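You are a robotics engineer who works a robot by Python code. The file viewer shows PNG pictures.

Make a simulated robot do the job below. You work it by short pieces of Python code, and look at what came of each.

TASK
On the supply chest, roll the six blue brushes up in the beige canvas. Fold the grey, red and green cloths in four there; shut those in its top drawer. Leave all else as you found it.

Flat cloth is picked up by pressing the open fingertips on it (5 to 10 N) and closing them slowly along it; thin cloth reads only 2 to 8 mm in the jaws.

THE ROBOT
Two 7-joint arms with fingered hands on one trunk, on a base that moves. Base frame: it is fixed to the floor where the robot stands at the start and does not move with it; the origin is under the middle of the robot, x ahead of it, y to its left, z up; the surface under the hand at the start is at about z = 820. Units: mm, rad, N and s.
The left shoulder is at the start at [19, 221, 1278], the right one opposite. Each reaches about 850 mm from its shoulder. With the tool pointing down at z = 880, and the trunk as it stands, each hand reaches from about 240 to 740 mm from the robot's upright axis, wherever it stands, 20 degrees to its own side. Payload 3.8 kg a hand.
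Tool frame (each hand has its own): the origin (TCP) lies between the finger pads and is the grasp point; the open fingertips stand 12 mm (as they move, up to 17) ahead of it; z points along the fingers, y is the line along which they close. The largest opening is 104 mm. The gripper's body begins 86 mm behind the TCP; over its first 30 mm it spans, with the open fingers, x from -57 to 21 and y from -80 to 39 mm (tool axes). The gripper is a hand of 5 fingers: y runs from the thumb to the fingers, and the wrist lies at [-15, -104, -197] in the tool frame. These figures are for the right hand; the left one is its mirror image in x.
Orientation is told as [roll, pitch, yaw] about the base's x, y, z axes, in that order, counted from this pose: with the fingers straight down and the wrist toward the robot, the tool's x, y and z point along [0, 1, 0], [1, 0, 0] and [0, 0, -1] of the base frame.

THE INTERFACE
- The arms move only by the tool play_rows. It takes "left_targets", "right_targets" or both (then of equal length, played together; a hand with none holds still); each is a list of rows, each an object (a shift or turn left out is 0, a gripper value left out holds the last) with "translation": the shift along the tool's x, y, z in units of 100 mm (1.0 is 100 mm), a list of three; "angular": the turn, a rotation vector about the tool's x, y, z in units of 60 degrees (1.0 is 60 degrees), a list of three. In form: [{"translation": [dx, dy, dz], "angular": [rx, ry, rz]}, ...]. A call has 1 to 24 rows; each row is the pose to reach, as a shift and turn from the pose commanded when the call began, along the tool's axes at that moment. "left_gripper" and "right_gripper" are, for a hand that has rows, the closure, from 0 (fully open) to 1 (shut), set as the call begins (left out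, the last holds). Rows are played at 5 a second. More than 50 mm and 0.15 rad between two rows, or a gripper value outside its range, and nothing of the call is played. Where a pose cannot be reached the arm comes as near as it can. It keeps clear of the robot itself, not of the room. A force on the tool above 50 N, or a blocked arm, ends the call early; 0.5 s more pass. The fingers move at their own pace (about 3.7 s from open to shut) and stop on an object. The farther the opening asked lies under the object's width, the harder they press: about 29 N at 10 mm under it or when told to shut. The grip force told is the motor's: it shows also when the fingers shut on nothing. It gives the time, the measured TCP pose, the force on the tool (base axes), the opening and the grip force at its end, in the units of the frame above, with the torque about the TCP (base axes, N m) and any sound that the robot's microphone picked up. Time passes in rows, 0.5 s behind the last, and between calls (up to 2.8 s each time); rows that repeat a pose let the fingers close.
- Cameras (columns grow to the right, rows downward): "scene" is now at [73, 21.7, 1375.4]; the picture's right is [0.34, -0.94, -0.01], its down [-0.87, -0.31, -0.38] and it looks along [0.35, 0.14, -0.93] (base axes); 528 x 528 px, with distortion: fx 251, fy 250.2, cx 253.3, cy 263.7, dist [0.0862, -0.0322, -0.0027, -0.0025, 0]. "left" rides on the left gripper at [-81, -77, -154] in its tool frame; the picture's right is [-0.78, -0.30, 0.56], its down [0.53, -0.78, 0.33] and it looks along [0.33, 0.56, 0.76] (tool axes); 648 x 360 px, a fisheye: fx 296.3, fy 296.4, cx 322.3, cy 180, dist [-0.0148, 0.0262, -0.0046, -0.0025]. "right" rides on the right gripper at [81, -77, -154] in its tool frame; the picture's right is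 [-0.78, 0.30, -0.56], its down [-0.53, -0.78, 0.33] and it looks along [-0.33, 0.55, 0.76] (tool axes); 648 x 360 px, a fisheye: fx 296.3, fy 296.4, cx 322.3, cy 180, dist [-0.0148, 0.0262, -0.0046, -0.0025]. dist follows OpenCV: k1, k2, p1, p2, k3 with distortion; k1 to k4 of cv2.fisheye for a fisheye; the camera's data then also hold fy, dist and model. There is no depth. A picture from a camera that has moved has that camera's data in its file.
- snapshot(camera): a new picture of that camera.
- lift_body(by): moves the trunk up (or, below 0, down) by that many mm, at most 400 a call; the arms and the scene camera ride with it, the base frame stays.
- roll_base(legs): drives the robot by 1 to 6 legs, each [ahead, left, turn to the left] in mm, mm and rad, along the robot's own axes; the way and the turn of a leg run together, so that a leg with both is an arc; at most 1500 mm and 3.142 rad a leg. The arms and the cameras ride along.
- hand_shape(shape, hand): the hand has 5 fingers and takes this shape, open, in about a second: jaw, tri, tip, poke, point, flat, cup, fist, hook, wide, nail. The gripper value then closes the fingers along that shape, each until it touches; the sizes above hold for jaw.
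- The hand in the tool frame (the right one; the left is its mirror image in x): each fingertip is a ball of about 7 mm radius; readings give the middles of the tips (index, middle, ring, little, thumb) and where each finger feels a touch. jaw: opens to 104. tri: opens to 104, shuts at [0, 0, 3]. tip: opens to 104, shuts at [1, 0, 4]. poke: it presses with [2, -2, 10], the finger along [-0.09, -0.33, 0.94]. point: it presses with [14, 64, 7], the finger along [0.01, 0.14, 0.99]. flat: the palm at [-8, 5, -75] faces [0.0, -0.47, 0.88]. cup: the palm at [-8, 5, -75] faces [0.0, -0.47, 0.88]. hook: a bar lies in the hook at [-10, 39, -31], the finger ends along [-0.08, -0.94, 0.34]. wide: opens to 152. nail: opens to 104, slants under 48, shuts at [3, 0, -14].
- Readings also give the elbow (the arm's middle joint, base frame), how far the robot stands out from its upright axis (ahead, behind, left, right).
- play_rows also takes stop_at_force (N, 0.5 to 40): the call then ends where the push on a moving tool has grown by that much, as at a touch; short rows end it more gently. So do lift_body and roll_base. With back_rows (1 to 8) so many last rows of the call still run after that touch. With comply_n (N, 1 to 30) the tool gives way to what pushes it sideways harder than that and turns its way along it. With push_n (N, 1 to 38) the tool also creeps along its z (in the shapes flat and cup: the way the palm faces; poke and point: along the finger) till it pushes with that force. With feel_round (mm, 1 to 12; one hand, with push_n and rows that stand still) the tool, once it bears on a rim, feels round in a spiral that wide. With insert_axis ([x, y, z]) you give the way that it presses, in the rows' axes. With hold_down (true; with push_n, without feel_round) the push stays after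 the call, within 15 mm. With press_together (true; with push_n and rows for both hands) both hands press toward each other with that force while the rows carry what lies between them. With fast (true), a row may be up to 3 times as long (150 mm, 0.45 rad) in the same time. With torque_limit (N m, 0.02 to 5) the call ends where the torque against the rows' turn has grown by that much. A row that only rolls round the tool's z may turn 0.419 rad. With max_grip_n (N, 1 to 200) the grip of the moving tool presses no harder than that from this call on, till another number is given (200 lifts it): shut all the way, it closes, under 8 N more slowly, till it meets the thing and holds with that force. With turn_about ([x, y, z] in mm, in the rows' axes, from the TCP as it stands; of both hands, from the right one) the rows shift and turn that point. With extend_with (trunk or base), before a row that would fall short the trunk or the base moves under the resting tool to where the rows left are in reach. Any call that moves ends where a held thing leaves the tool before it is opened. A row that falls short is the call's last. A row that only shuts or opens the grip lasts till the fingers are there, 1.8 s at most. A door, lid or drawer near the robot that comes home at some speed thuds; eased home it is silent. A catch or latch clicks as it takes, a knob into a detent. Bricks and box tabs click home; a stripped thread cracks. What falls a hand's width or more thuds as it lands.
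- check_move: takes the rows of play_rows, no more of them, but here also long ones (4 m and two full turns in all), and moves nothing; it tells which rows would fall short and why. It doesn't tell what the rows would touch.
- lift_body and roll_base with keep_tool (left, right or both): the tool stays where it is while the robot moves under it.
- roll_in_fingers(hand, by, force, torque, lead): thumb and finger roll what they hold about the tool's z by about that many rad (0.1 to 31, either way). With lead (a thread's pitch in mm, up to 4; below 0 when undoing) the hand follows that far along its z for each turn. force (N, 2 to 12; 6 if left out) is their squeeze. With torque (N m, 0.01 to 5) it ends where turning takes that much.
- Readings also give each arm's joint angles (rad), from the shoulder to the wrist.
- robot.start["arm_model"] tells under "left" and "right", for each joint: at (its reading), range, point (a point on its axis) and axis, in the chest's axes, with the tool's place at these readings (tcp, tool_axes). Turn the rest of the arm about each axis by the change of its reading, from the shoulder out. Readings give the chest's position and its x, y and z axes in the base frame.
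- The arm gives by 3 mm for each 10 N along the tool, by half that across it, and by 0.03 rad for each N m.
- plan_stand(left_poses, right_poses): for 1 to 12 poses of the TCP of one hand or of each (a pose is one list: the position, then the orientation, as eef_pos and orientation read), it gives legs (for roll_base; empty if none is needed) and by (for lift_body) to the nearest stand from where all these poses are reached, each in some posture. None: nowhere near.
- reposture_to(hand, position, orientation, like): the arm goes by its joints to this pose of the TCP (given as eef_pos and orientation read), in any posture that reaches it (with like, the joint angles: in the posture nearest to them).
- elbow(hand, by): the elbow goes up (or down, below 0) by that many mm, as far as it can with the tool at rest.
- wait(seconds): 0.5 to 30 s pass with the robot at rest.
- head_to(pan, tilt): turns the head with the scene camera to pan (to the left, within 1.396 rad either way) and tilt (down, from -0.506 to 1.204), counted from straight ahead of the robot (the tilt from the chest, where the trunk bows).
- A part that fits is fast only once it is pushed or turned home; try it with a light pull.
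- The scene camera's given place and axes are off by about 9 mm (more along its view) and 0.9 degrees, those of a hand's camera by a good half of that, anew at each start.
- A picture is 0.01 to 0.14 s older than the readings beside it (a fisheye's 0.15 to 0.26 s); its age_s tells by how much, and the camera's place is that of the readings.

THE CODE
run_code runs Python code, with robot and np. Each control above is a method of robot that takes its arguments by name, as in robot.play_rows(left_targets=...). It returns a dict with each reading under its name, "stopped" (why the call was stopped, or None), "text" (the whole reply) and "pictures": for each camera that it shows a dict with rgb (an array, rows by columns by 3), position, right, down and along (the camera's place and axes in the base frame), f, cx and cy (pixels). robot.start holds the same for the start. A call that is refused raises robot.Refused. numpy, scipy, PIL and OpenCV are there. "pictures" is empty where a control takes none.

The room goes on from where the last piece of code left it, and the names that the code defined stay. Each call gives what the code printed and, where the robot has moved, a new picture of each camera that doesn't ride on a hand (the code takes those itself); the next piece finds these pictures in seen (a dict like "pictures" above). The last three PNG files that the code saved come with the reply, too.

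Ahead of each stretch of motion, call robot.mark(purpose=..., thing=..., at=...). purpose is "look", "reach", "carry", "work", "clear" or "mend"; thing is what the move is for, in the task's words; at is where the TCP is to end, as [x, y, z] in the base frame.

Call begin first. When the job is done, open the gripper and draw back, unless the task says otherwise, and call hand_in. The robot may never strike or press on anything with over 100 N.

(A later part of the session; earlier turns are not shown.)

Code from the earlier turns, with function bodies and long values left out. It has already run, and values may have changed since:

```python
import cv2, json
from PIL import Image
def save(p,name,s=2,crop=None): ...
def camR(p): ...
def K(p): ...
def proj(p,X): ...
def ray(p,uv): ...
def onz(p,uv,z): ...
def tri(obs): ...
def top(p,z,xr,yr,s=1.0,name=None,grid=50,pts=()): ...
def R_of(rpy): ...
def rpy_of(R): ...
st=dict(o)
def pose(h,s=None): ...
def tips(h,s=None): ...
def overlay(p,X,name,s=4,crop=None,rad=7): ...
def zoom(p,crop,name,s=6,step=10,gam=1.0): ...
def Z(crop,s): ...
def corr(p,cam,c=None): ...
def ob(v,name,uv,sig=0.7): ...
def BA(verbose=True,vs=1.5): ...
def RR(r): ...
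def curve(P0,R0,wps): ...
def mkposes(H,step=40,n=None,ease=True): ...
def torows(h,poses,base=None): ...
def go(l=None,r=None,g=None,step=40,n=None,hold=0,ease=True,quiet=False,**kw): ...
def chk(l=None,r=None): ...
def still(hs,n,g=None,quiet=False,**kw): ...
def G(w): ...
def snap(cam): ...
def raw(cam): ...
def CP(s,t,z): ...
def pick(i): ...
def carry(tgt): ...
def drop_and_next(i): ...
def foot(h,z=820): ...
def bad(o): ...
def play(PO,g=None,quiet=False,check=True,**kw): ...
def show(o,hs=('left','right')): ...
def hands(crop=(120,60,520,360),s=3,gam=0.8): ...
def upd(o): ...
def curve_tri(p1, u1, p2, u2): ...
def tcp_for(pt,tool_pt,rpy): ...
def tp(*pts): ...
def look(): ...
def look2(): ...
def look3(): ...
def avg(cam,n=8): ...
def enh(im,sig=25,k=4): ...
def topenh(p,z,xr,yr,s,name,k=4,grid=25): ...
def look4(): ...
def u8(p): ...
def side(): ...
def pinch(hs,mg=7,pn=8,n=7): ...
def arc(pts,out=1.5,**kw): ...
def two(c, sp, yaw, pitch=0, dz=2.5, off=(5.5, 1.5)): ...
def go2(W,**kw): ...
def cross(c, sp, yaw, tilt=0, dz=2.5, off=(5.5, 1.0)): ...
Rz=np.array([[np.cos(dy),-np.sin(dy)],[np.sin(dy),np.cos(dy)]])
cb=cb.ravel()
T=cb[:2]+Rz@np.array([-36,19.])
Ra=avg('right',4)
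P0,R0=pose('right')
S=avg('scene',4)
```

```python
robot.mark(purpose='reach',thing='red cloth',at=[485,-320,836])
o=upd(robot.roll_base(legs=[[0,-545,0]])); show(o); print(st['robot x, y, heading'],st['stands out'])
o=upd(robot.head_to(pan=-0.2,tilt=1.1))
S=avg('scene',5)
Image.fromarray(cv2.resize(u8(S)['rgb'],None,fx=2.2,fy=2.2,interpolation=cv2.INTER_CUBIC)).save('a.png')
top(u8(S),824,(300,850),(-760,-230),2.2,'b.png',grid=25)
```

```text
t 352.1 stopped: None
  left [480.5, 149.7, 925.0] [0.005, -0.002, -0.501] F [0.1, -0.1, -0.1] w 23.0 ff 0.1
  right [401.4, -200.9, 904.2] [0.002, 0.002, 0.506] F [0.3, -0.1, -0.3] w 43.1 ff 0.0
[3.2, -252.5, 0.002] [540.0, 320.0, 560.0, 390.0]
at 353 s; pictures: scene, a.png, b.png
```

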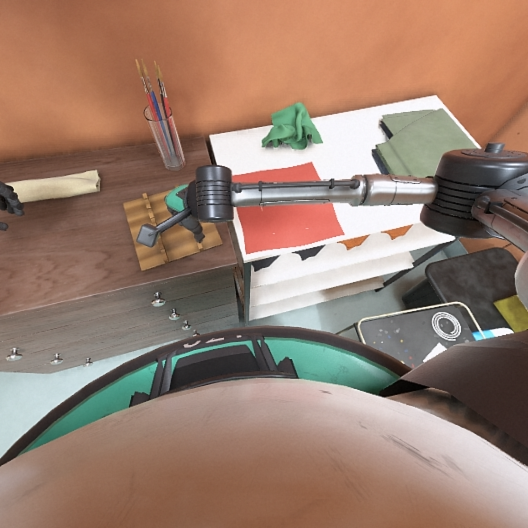

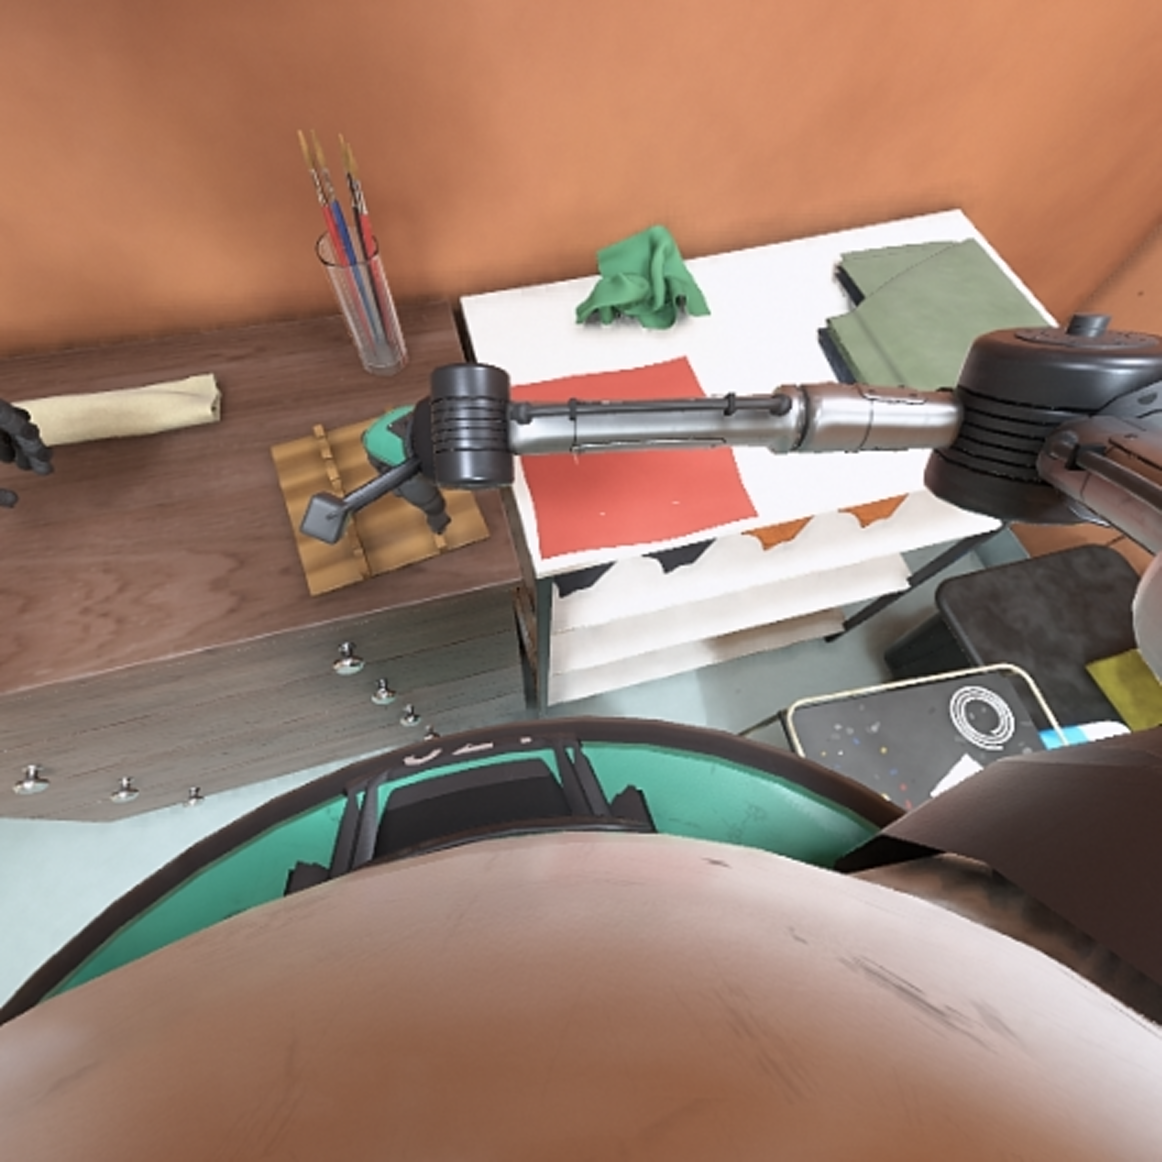

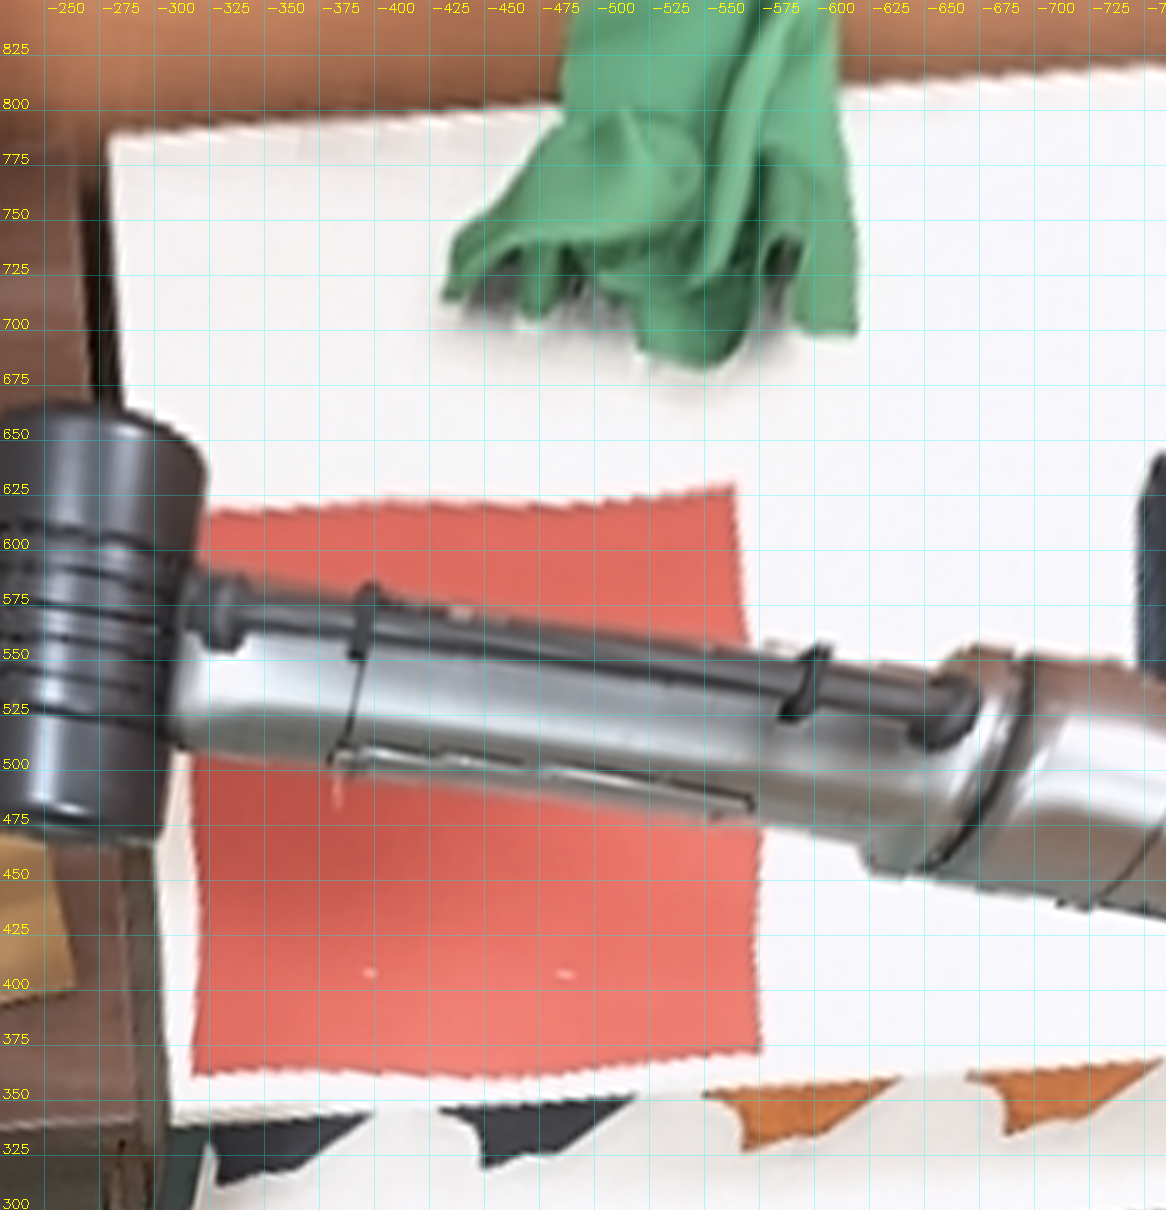

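```python
YW=0.042; u=np.array([np.cos(YW),np.sin(YW),0]); v=np.array([-u[1],u[0],0])
o=go(l=[([485,-150,915],[0,0,-0.15]),([495,-329,872],[0,0,YW])],r=[([470,-440,910],[0,0.01,0.2]),([501,-561,872],[0,0.015,YW])],g=G(36),step=45)
La=avg('left',3); Ra=avg('right',3)
top(u8(La),826,(390,670),(-520,-260),4,'a.png',grid=20,pts=foot('left'))
top(u8(Ra),824,(390,670),(-630,-370),4,'b.png',grid=20,pts=foot('right'))
top(snap('scene'),824,(330,680),(-640,-260),2.6,'c.png',grid=25)
```

```text
t 357.0 stopped: None
  left [494.8, -328.7, 871.3] [0.003, 0.002, 0.042] F [0.2, 0.2, -0.3] w 36.1 ff 0.0
  right [500.6, -560.6, 872.4] [0.004, 0.015, 0.044] F [0.1, -0.4, -0.5] w 36.7 ff 0.0
at 357 s; pictures: scene, a.png, b.png, c.png
```

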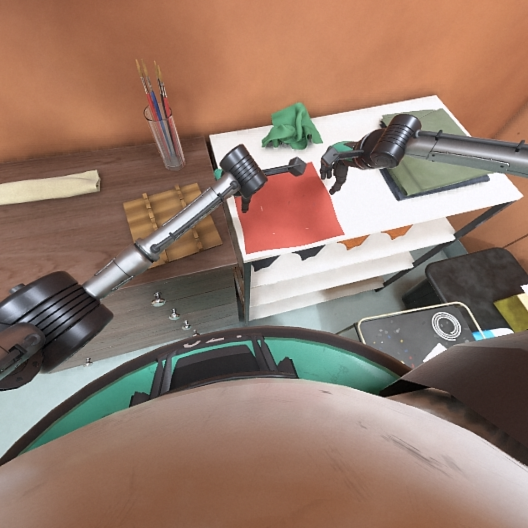

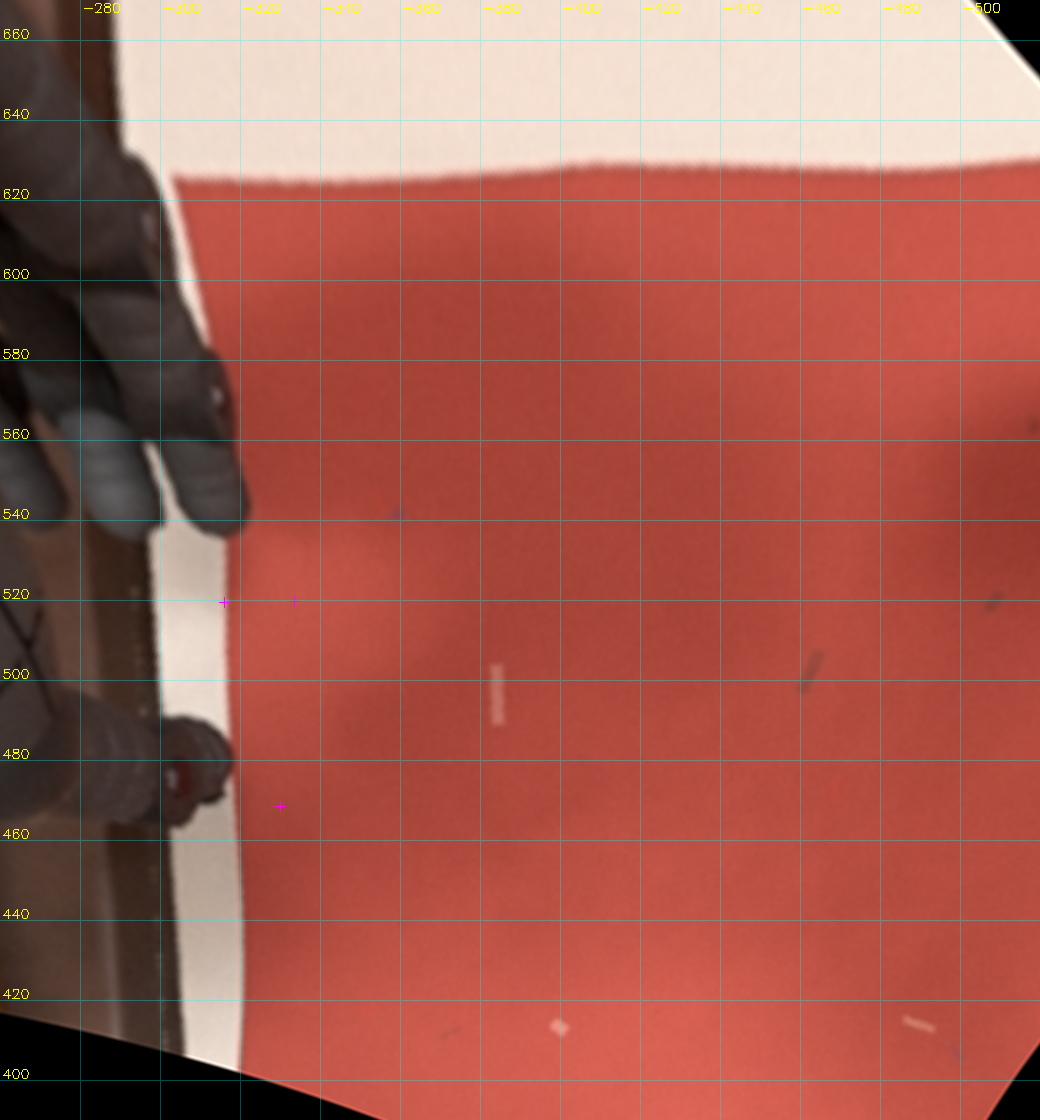

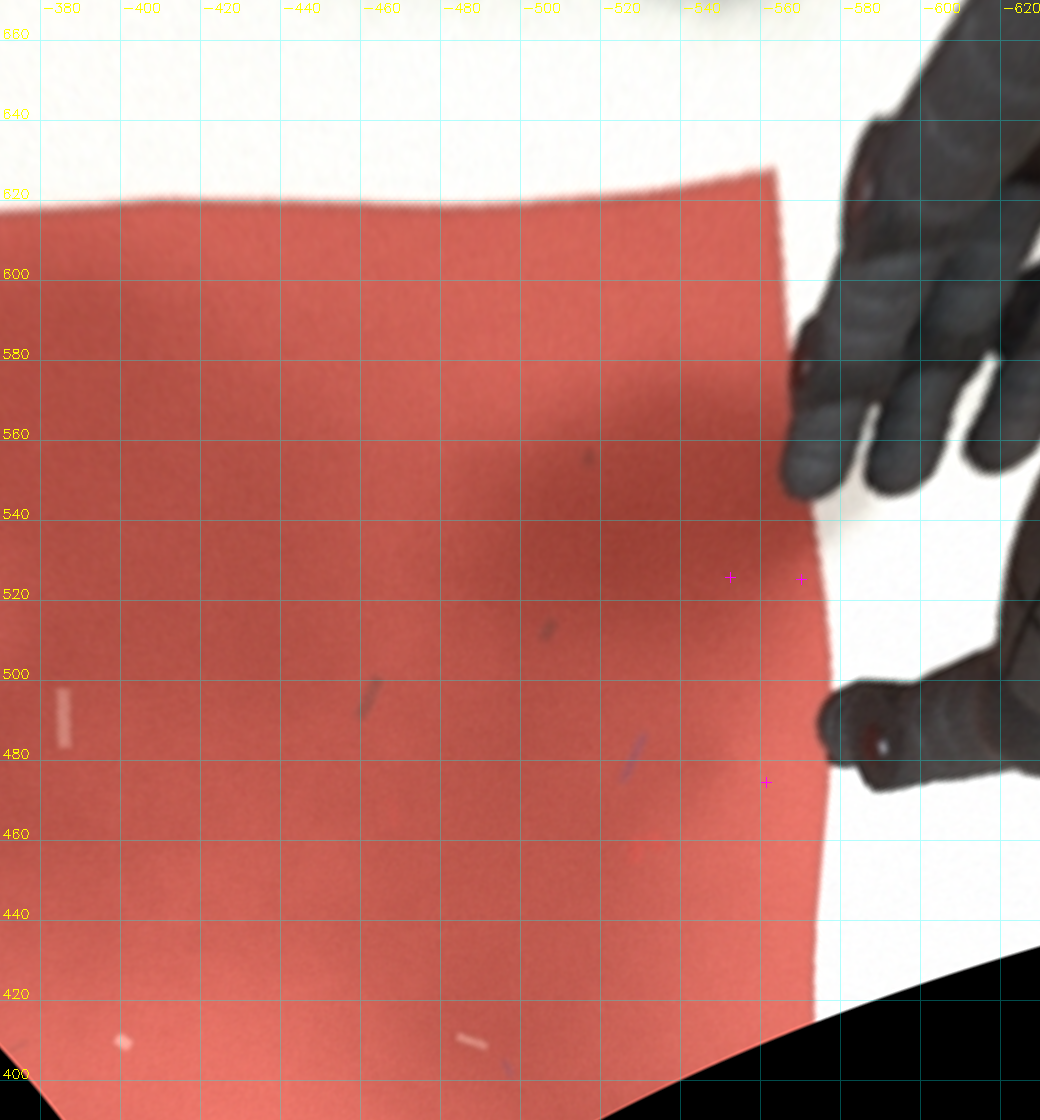

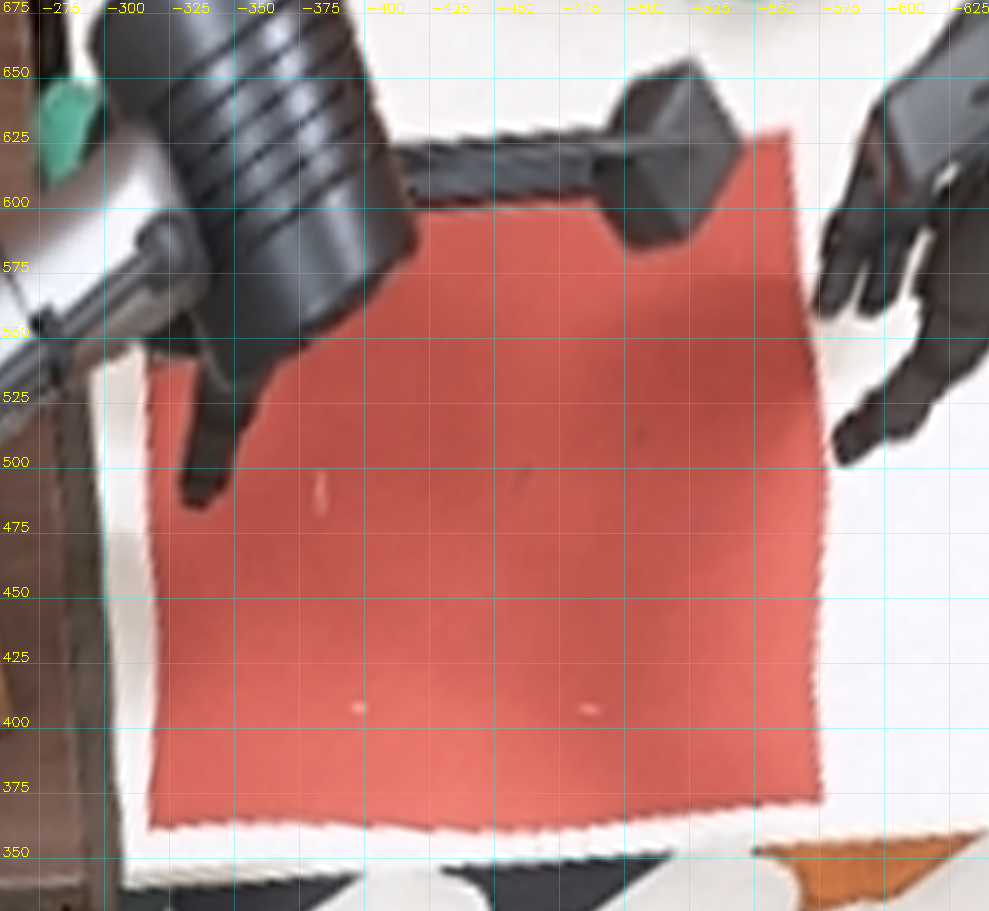

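```python
o=go(l=[([499.5,-334,838.5],[0,0,YW])],r=[([505,-560,836.5],[0,0.015,YW])],step=12)
pinch(['left','right'],pn=7)
hands((60,0,520,360),2)
top(snap('scene'),824,(330,680),(-640,-260),2.6,'c.png',grid=25)
```

```text
t 358.3 stopped: None
  left [499.4, -334.6, 838.3] [0.003, 0.002, 0.04] F [0.1, -0.2, -0.2] w 36.1 ff 0.0
  right [505.6, -559.5, 836.5] [-0.007, 0.01, 0.044] F [0.2, -0.3, -0.6] w 36.7 ff 0.1
left pressed [500.1, -334.7, 833.8] [1.0, 1.3, 6.5] [0.0, -0.14, 0.01]
right pressed [505.9, -559.3, 830.0] [-0.1, -1.8, 8.4] [0.08, -0.02, 0.01]
t 363.2 stopped: None
  left [499.1, -335.7, 834.3] [-0.002, -0.007, 0.038] F [-1.6, -0.1, 8.3] w 0.0 ff 6.8
  right [505.1, -558.3, 830.3] [-0.004, 0.012, 0.044] F [-0.4, 0.2, 6.3] w 0.0 ff 7.1
  * left_mean force [-1.01, -0.75, 6.75]
  * left_touch [None, None, None, None, [-3.6, -13.3, 13.3]]
  * right_mean force [-0.93, 0.03, 7.2]
at 363 s; pictures: scene, a.png, b.png, c.png
```

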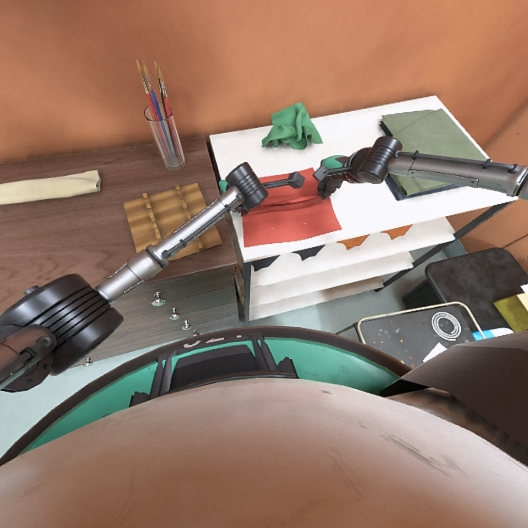

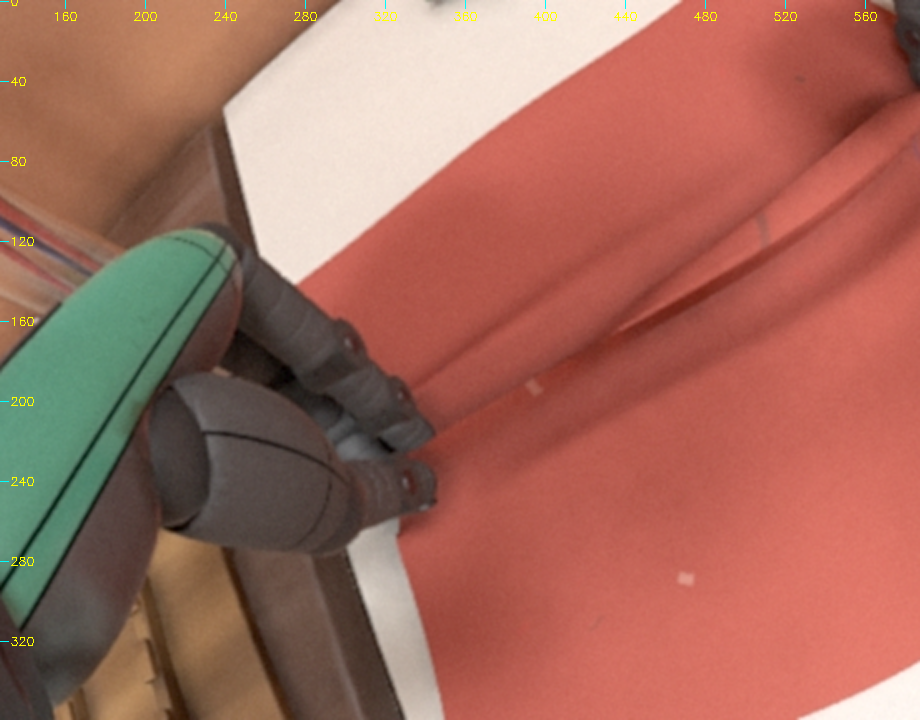

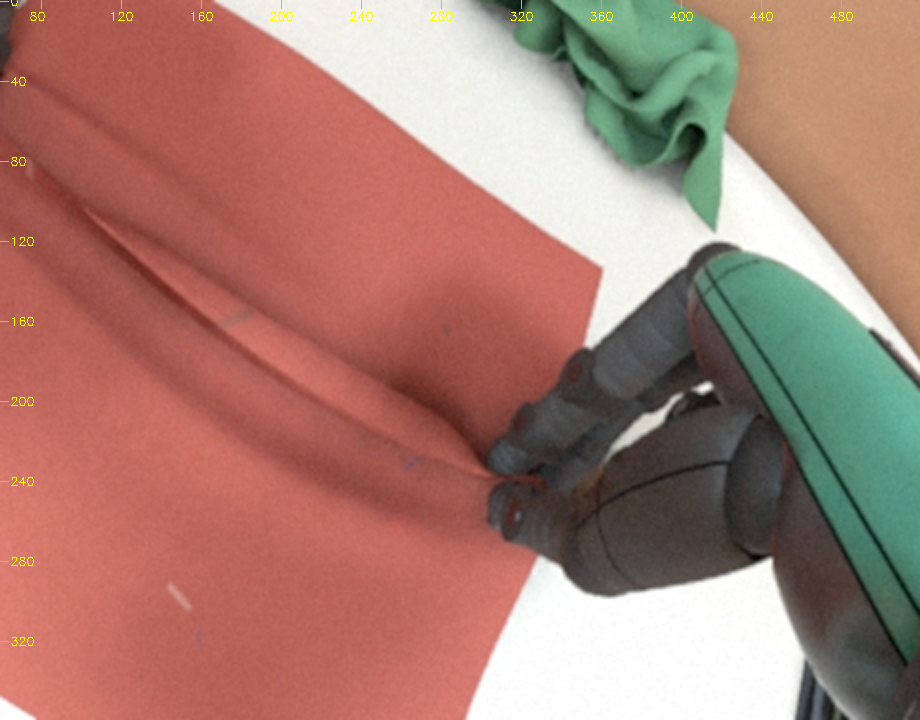

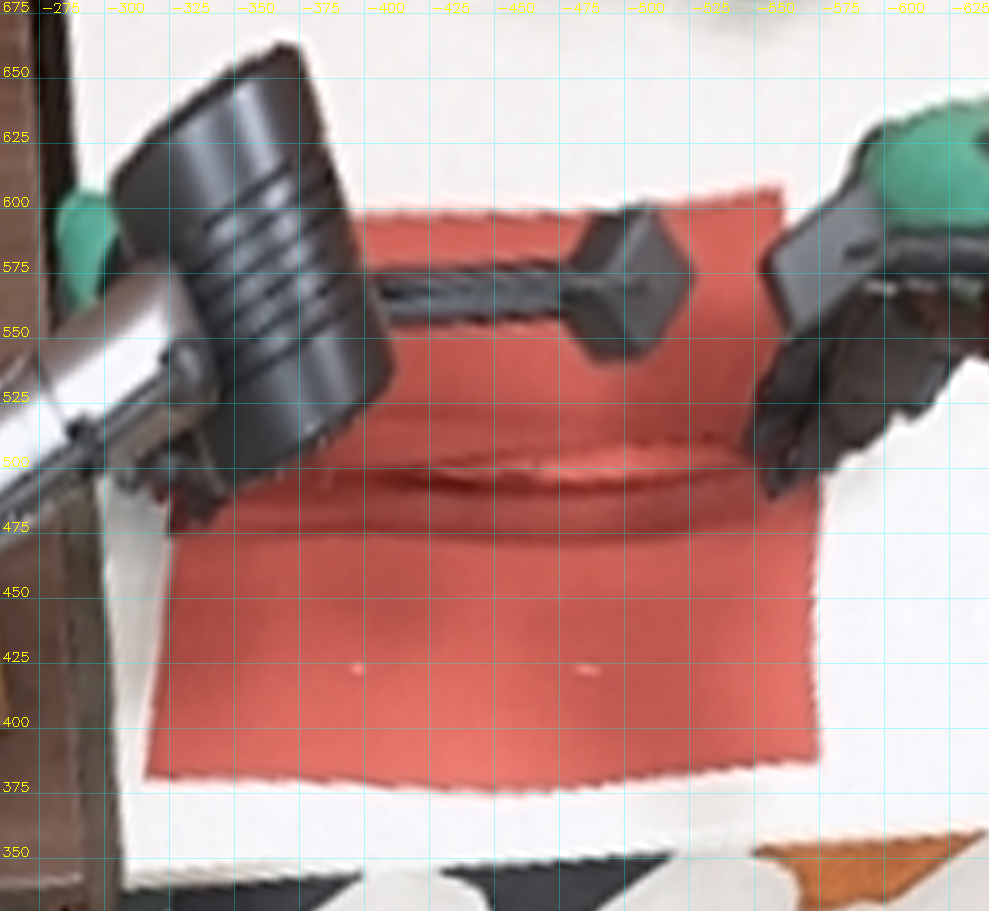

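```python
zoom(raw('left'),(260,170,400,300),'c.png',7,20,0.8)
robot.mark(purpose='carry',thing='red cloth',at=[500,-335,985])
PL=pose('left')[0]; PR=pose('right')[0]
o=go(l=[(PL+[0,0,32],None)],r=[(PR+[0,0,32],None)],step=12)
hands((120,60,520,360),3)
```

```text
t 365.0 stopped: None
  left [499.5, -333.8, 860.7] [0.0, -0.004, 0.04] F [0.3, -1.0, -0.1] w 0.0 ff 6.7
  right [504.9, -559.0, 858.0] [-0.003, 0.016, 0.042] F [0.3, 0.6, -0.7] w 0.0 ff 7.2
at 365 s; pictures: scene, c.png, a.png, b.png
```

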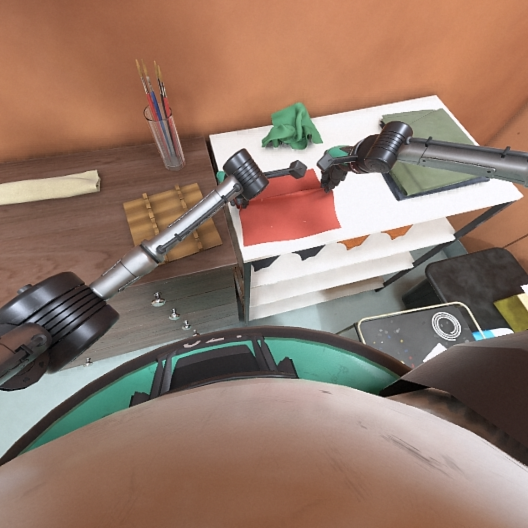

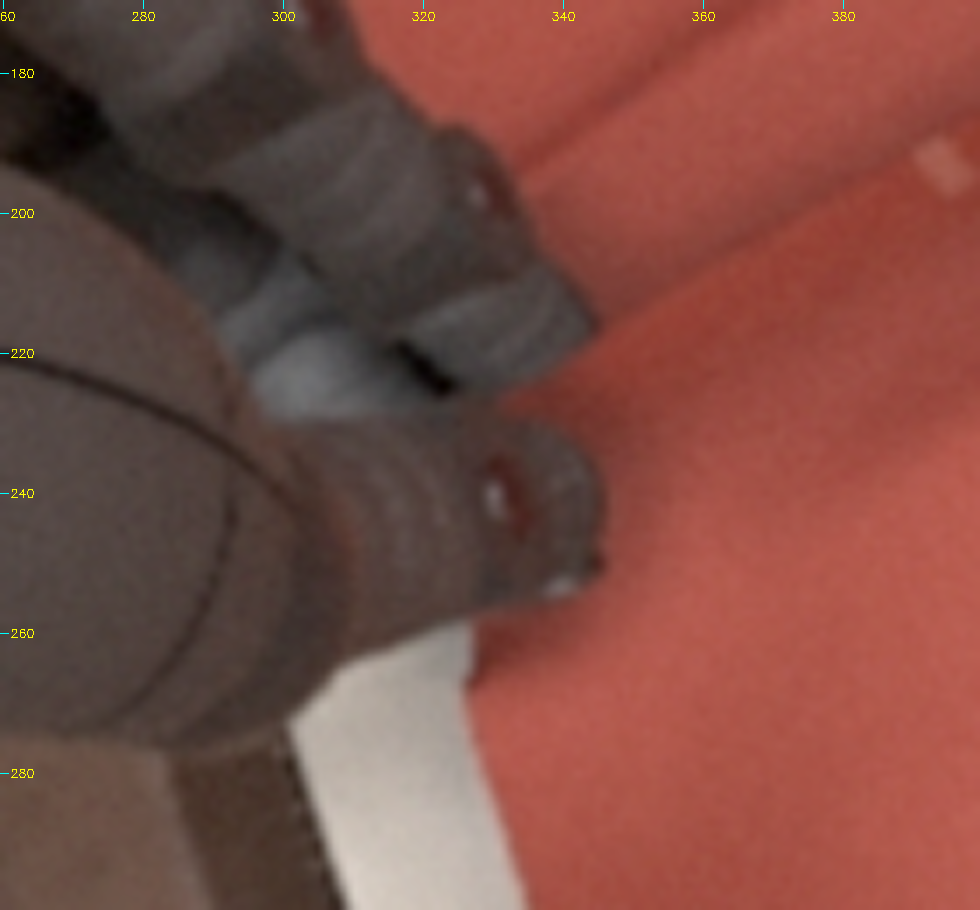

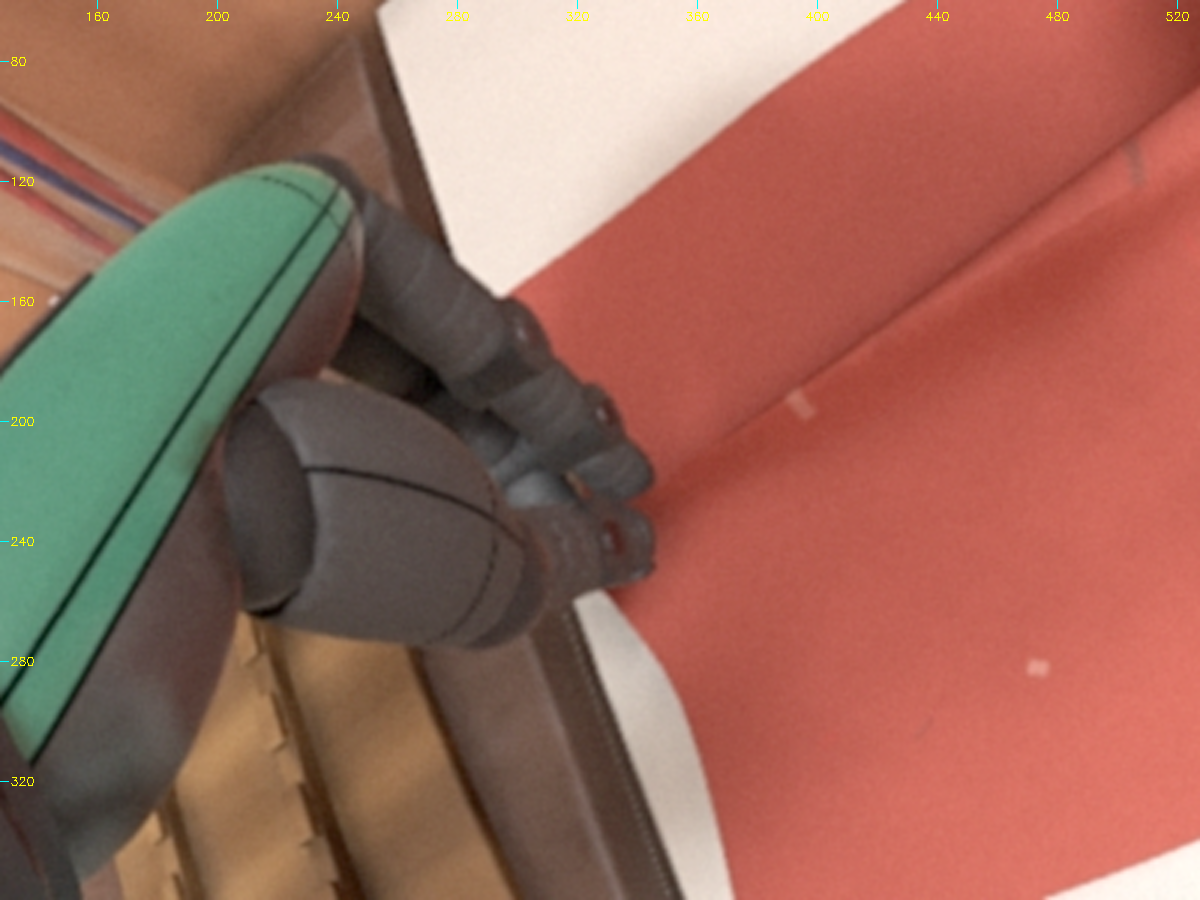

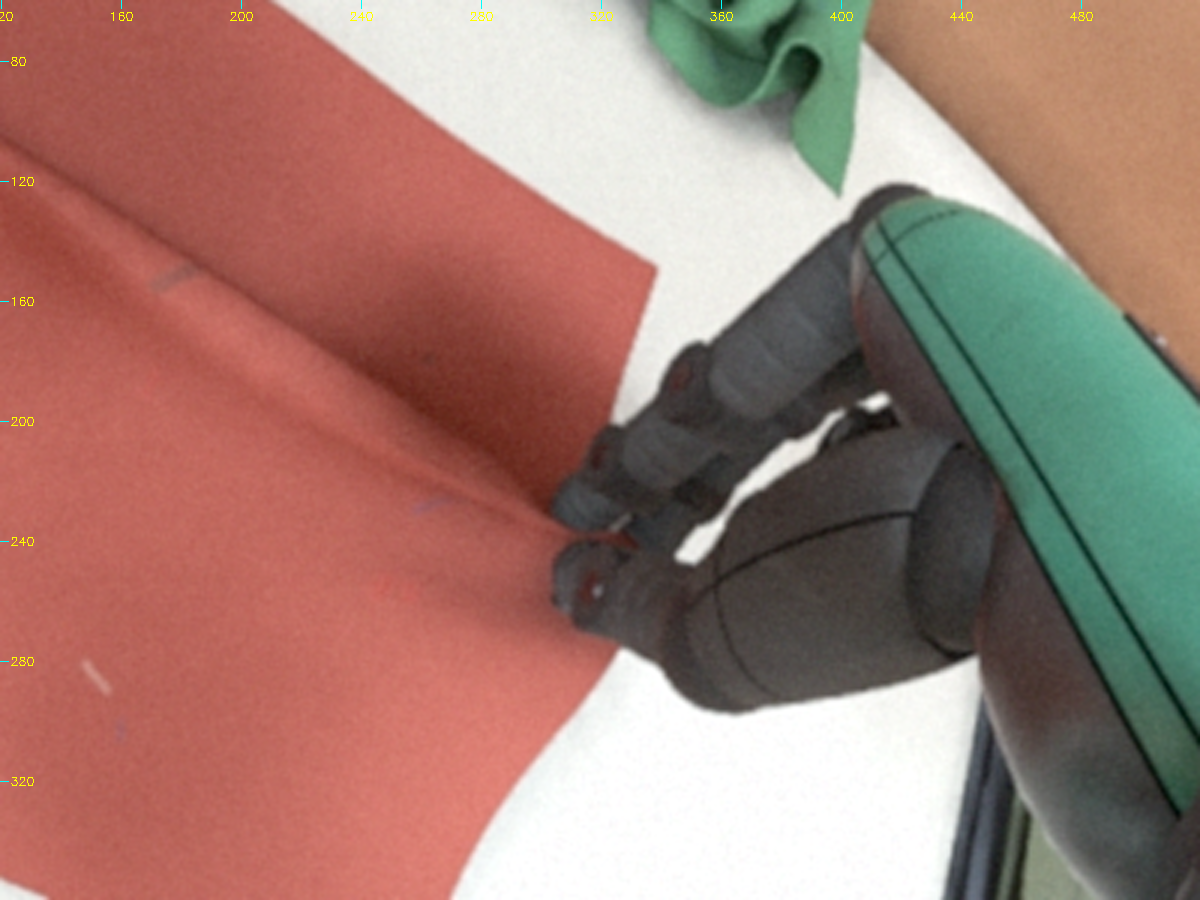

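```python
SP=226
o=go2([two([498,-446,940],SP,YW),two([495,-400,1000],SP,YW),two([490,-275,1003],SP,YW)],step=35)
zoom(raw('scene'),(100,60,380,300),'c.png',4,20,1.0)
hands((60,0,520,360),2)
```

```text
t 367.8 stopped: None
  left [490.9, -161.1, 1005.3] [-0.002, 0.003, 0.042] F [0.4, -1.3, -0.1] w 0.0 ff 6.8
  right [494.7, -388.2, 1002.7] [-0.002, 0.0, 0.042] F [0.4, 0.8, -0.7] w 0.0 ff 6.4
at 368 s; pictures: scene, c.png, a.png, b.png
```

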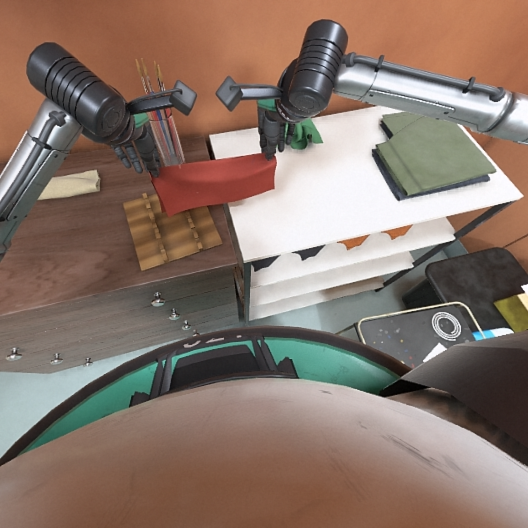

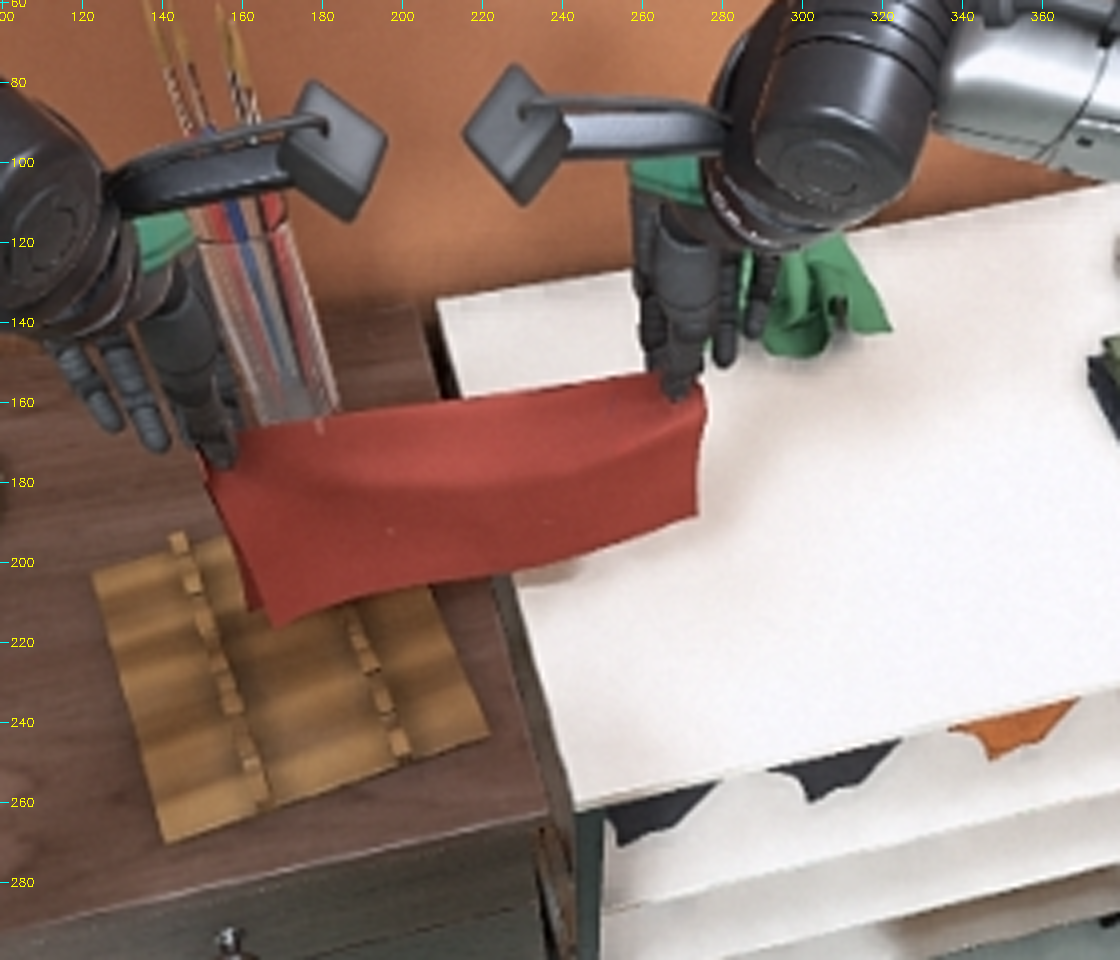

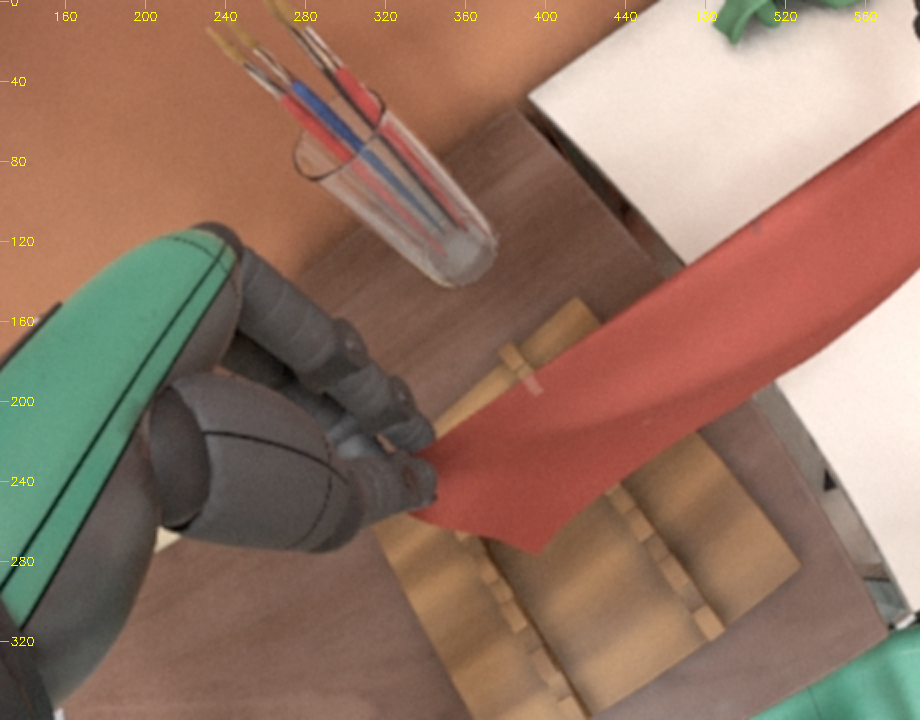

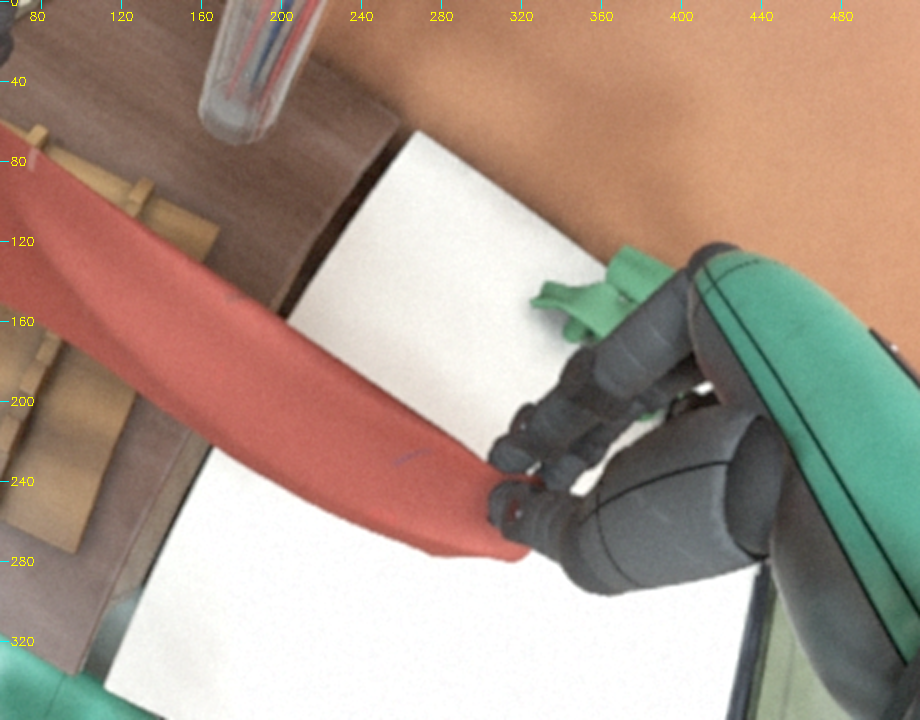

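```python
robot.mark(purpose='carry',thing='red cloth',at=[358,262,840])
o=upd(robot.roll_base(legs=[[-3,422,0]])); show(o); print(st['robot x, y, heading'])
o=upd(robot.head_to(pan=0.1,tilt=1.15))
yc=(pose('left')[0][1]+pose('right')[0][1])/2-0.75
robot.mark(purpose='work',thing='fold the red cloth in half',at=[358,262,840])
W=[two([500,yc,975],SP,YW),two([500,yc,955],SP,YW),two([480,yc-1,936],SP,YW,-0.04),two([450,yc-2,916],SP,YW,-0.1),two([402,yc-4,874],SP,YW,-0.22),two([370,yc-5,846],SP,YW,-0.33),two([356,yc-6,838],SP,YW,-0.38)]
o=go2(W,step=15)
hands((60,0,520,360),2)
top(snap('scene'),824,(290,560),(-20,320),3.2,'c.png',grid=25)
```

```text
t 371.1 stopped: None
  left [485.6, 260.6, 1006.0] [0.0, 0.003, 0.042] F [0.1, -1.5, -0.1] w 0.0 ff 7.1
  right [489.8, 33.0, 1002.6] [0.0, 0.0, 0.04] F [0.4, 1.3, -0.6] w 0.0 ff 6.2
[-4.7, 168.2, 0.007]
t 377.2 stopped: None
  left [356.1, 255.6, 840.9] [0.002, -0.375, 0.042] F [0.2, -0.8, 0.2] w 0.0 ff 7.0
  right [360.3, 29.5, 838.2] [0.002, -0.377, 0.039] F [0.5, 0.4, -0.1] w 0.0 ff 7.1
at 377 s; pictures: scene, a.png, b.png, c.png
```

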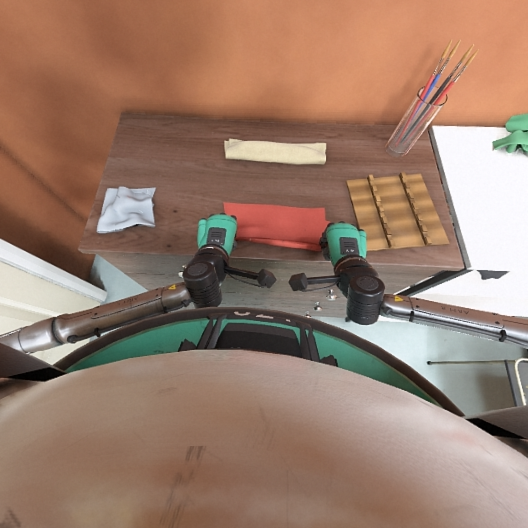

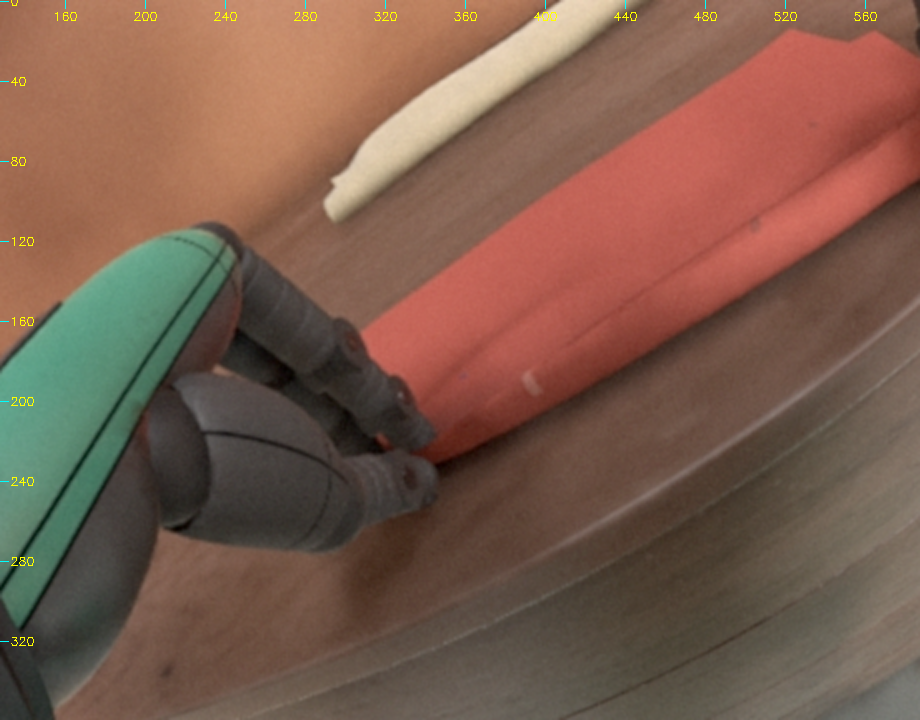

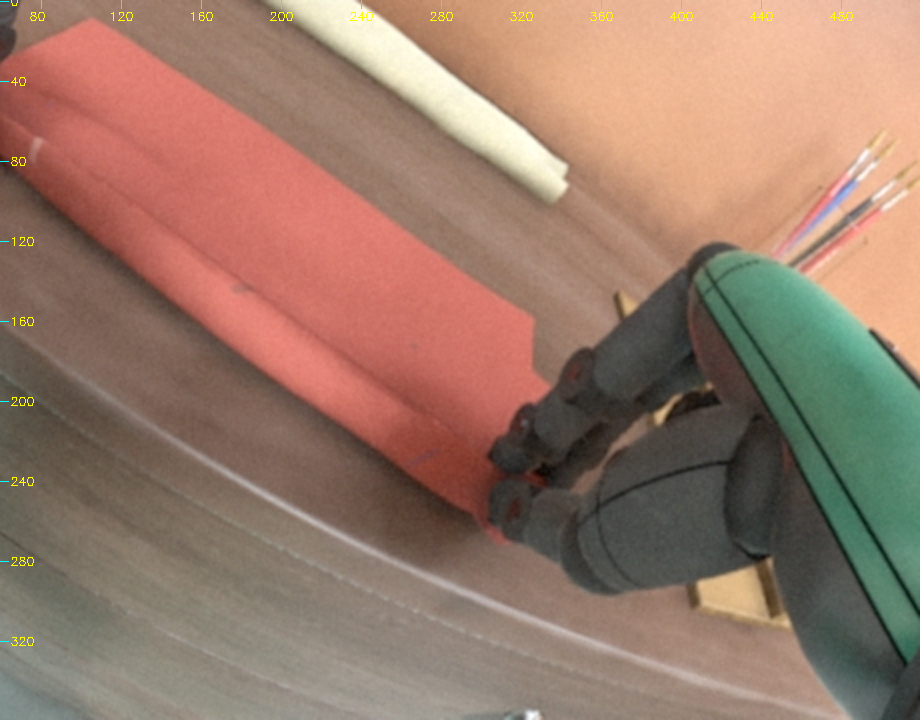

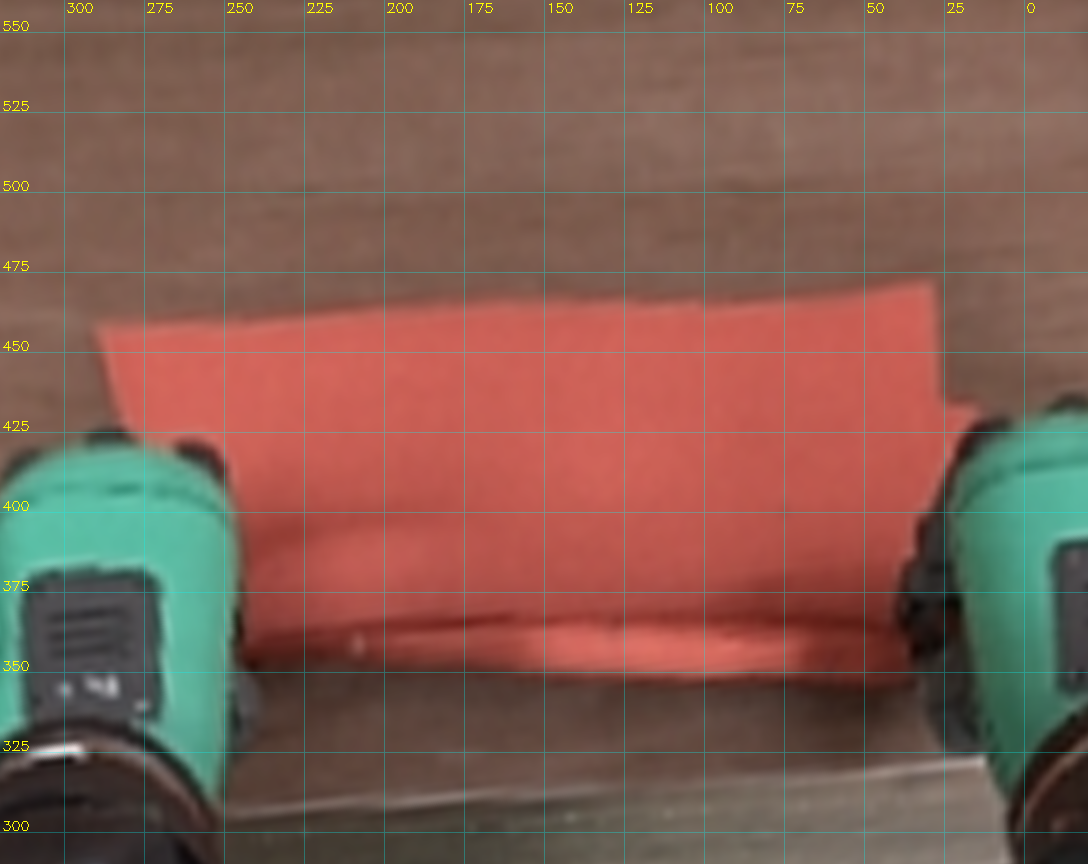

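```python
robot.mark(purpose='mend',thing='red cloth',at=[370,256,985])
yc=142
W=[two([360,yc,880],SP,YW,-0.25),two([368,yc,940],SP,YW,-0.1),two([370,yc,985],SP,YW,0)]
o=go2(W,step=28)
hands((60,0,520,360),2)
zoom(raw('scene'),(180,140,380,300),'c.png',5,20,1.0)
```

```text
t 379.6 stopped: None
  left [370.6, 255.7, 987.5] [-0.004, -0.005, 0.04] F [0.1, -1.5, -0.3] w 0.0 ff 6.9
  right [374.8, 28.4, 984.0] [-0.005, -0.004, 0.042] F [0.3, 1.4, -0.5] w 0.0 ff 6.9
at 381 s; pictures: scene, a.png, b.png, c.png
```

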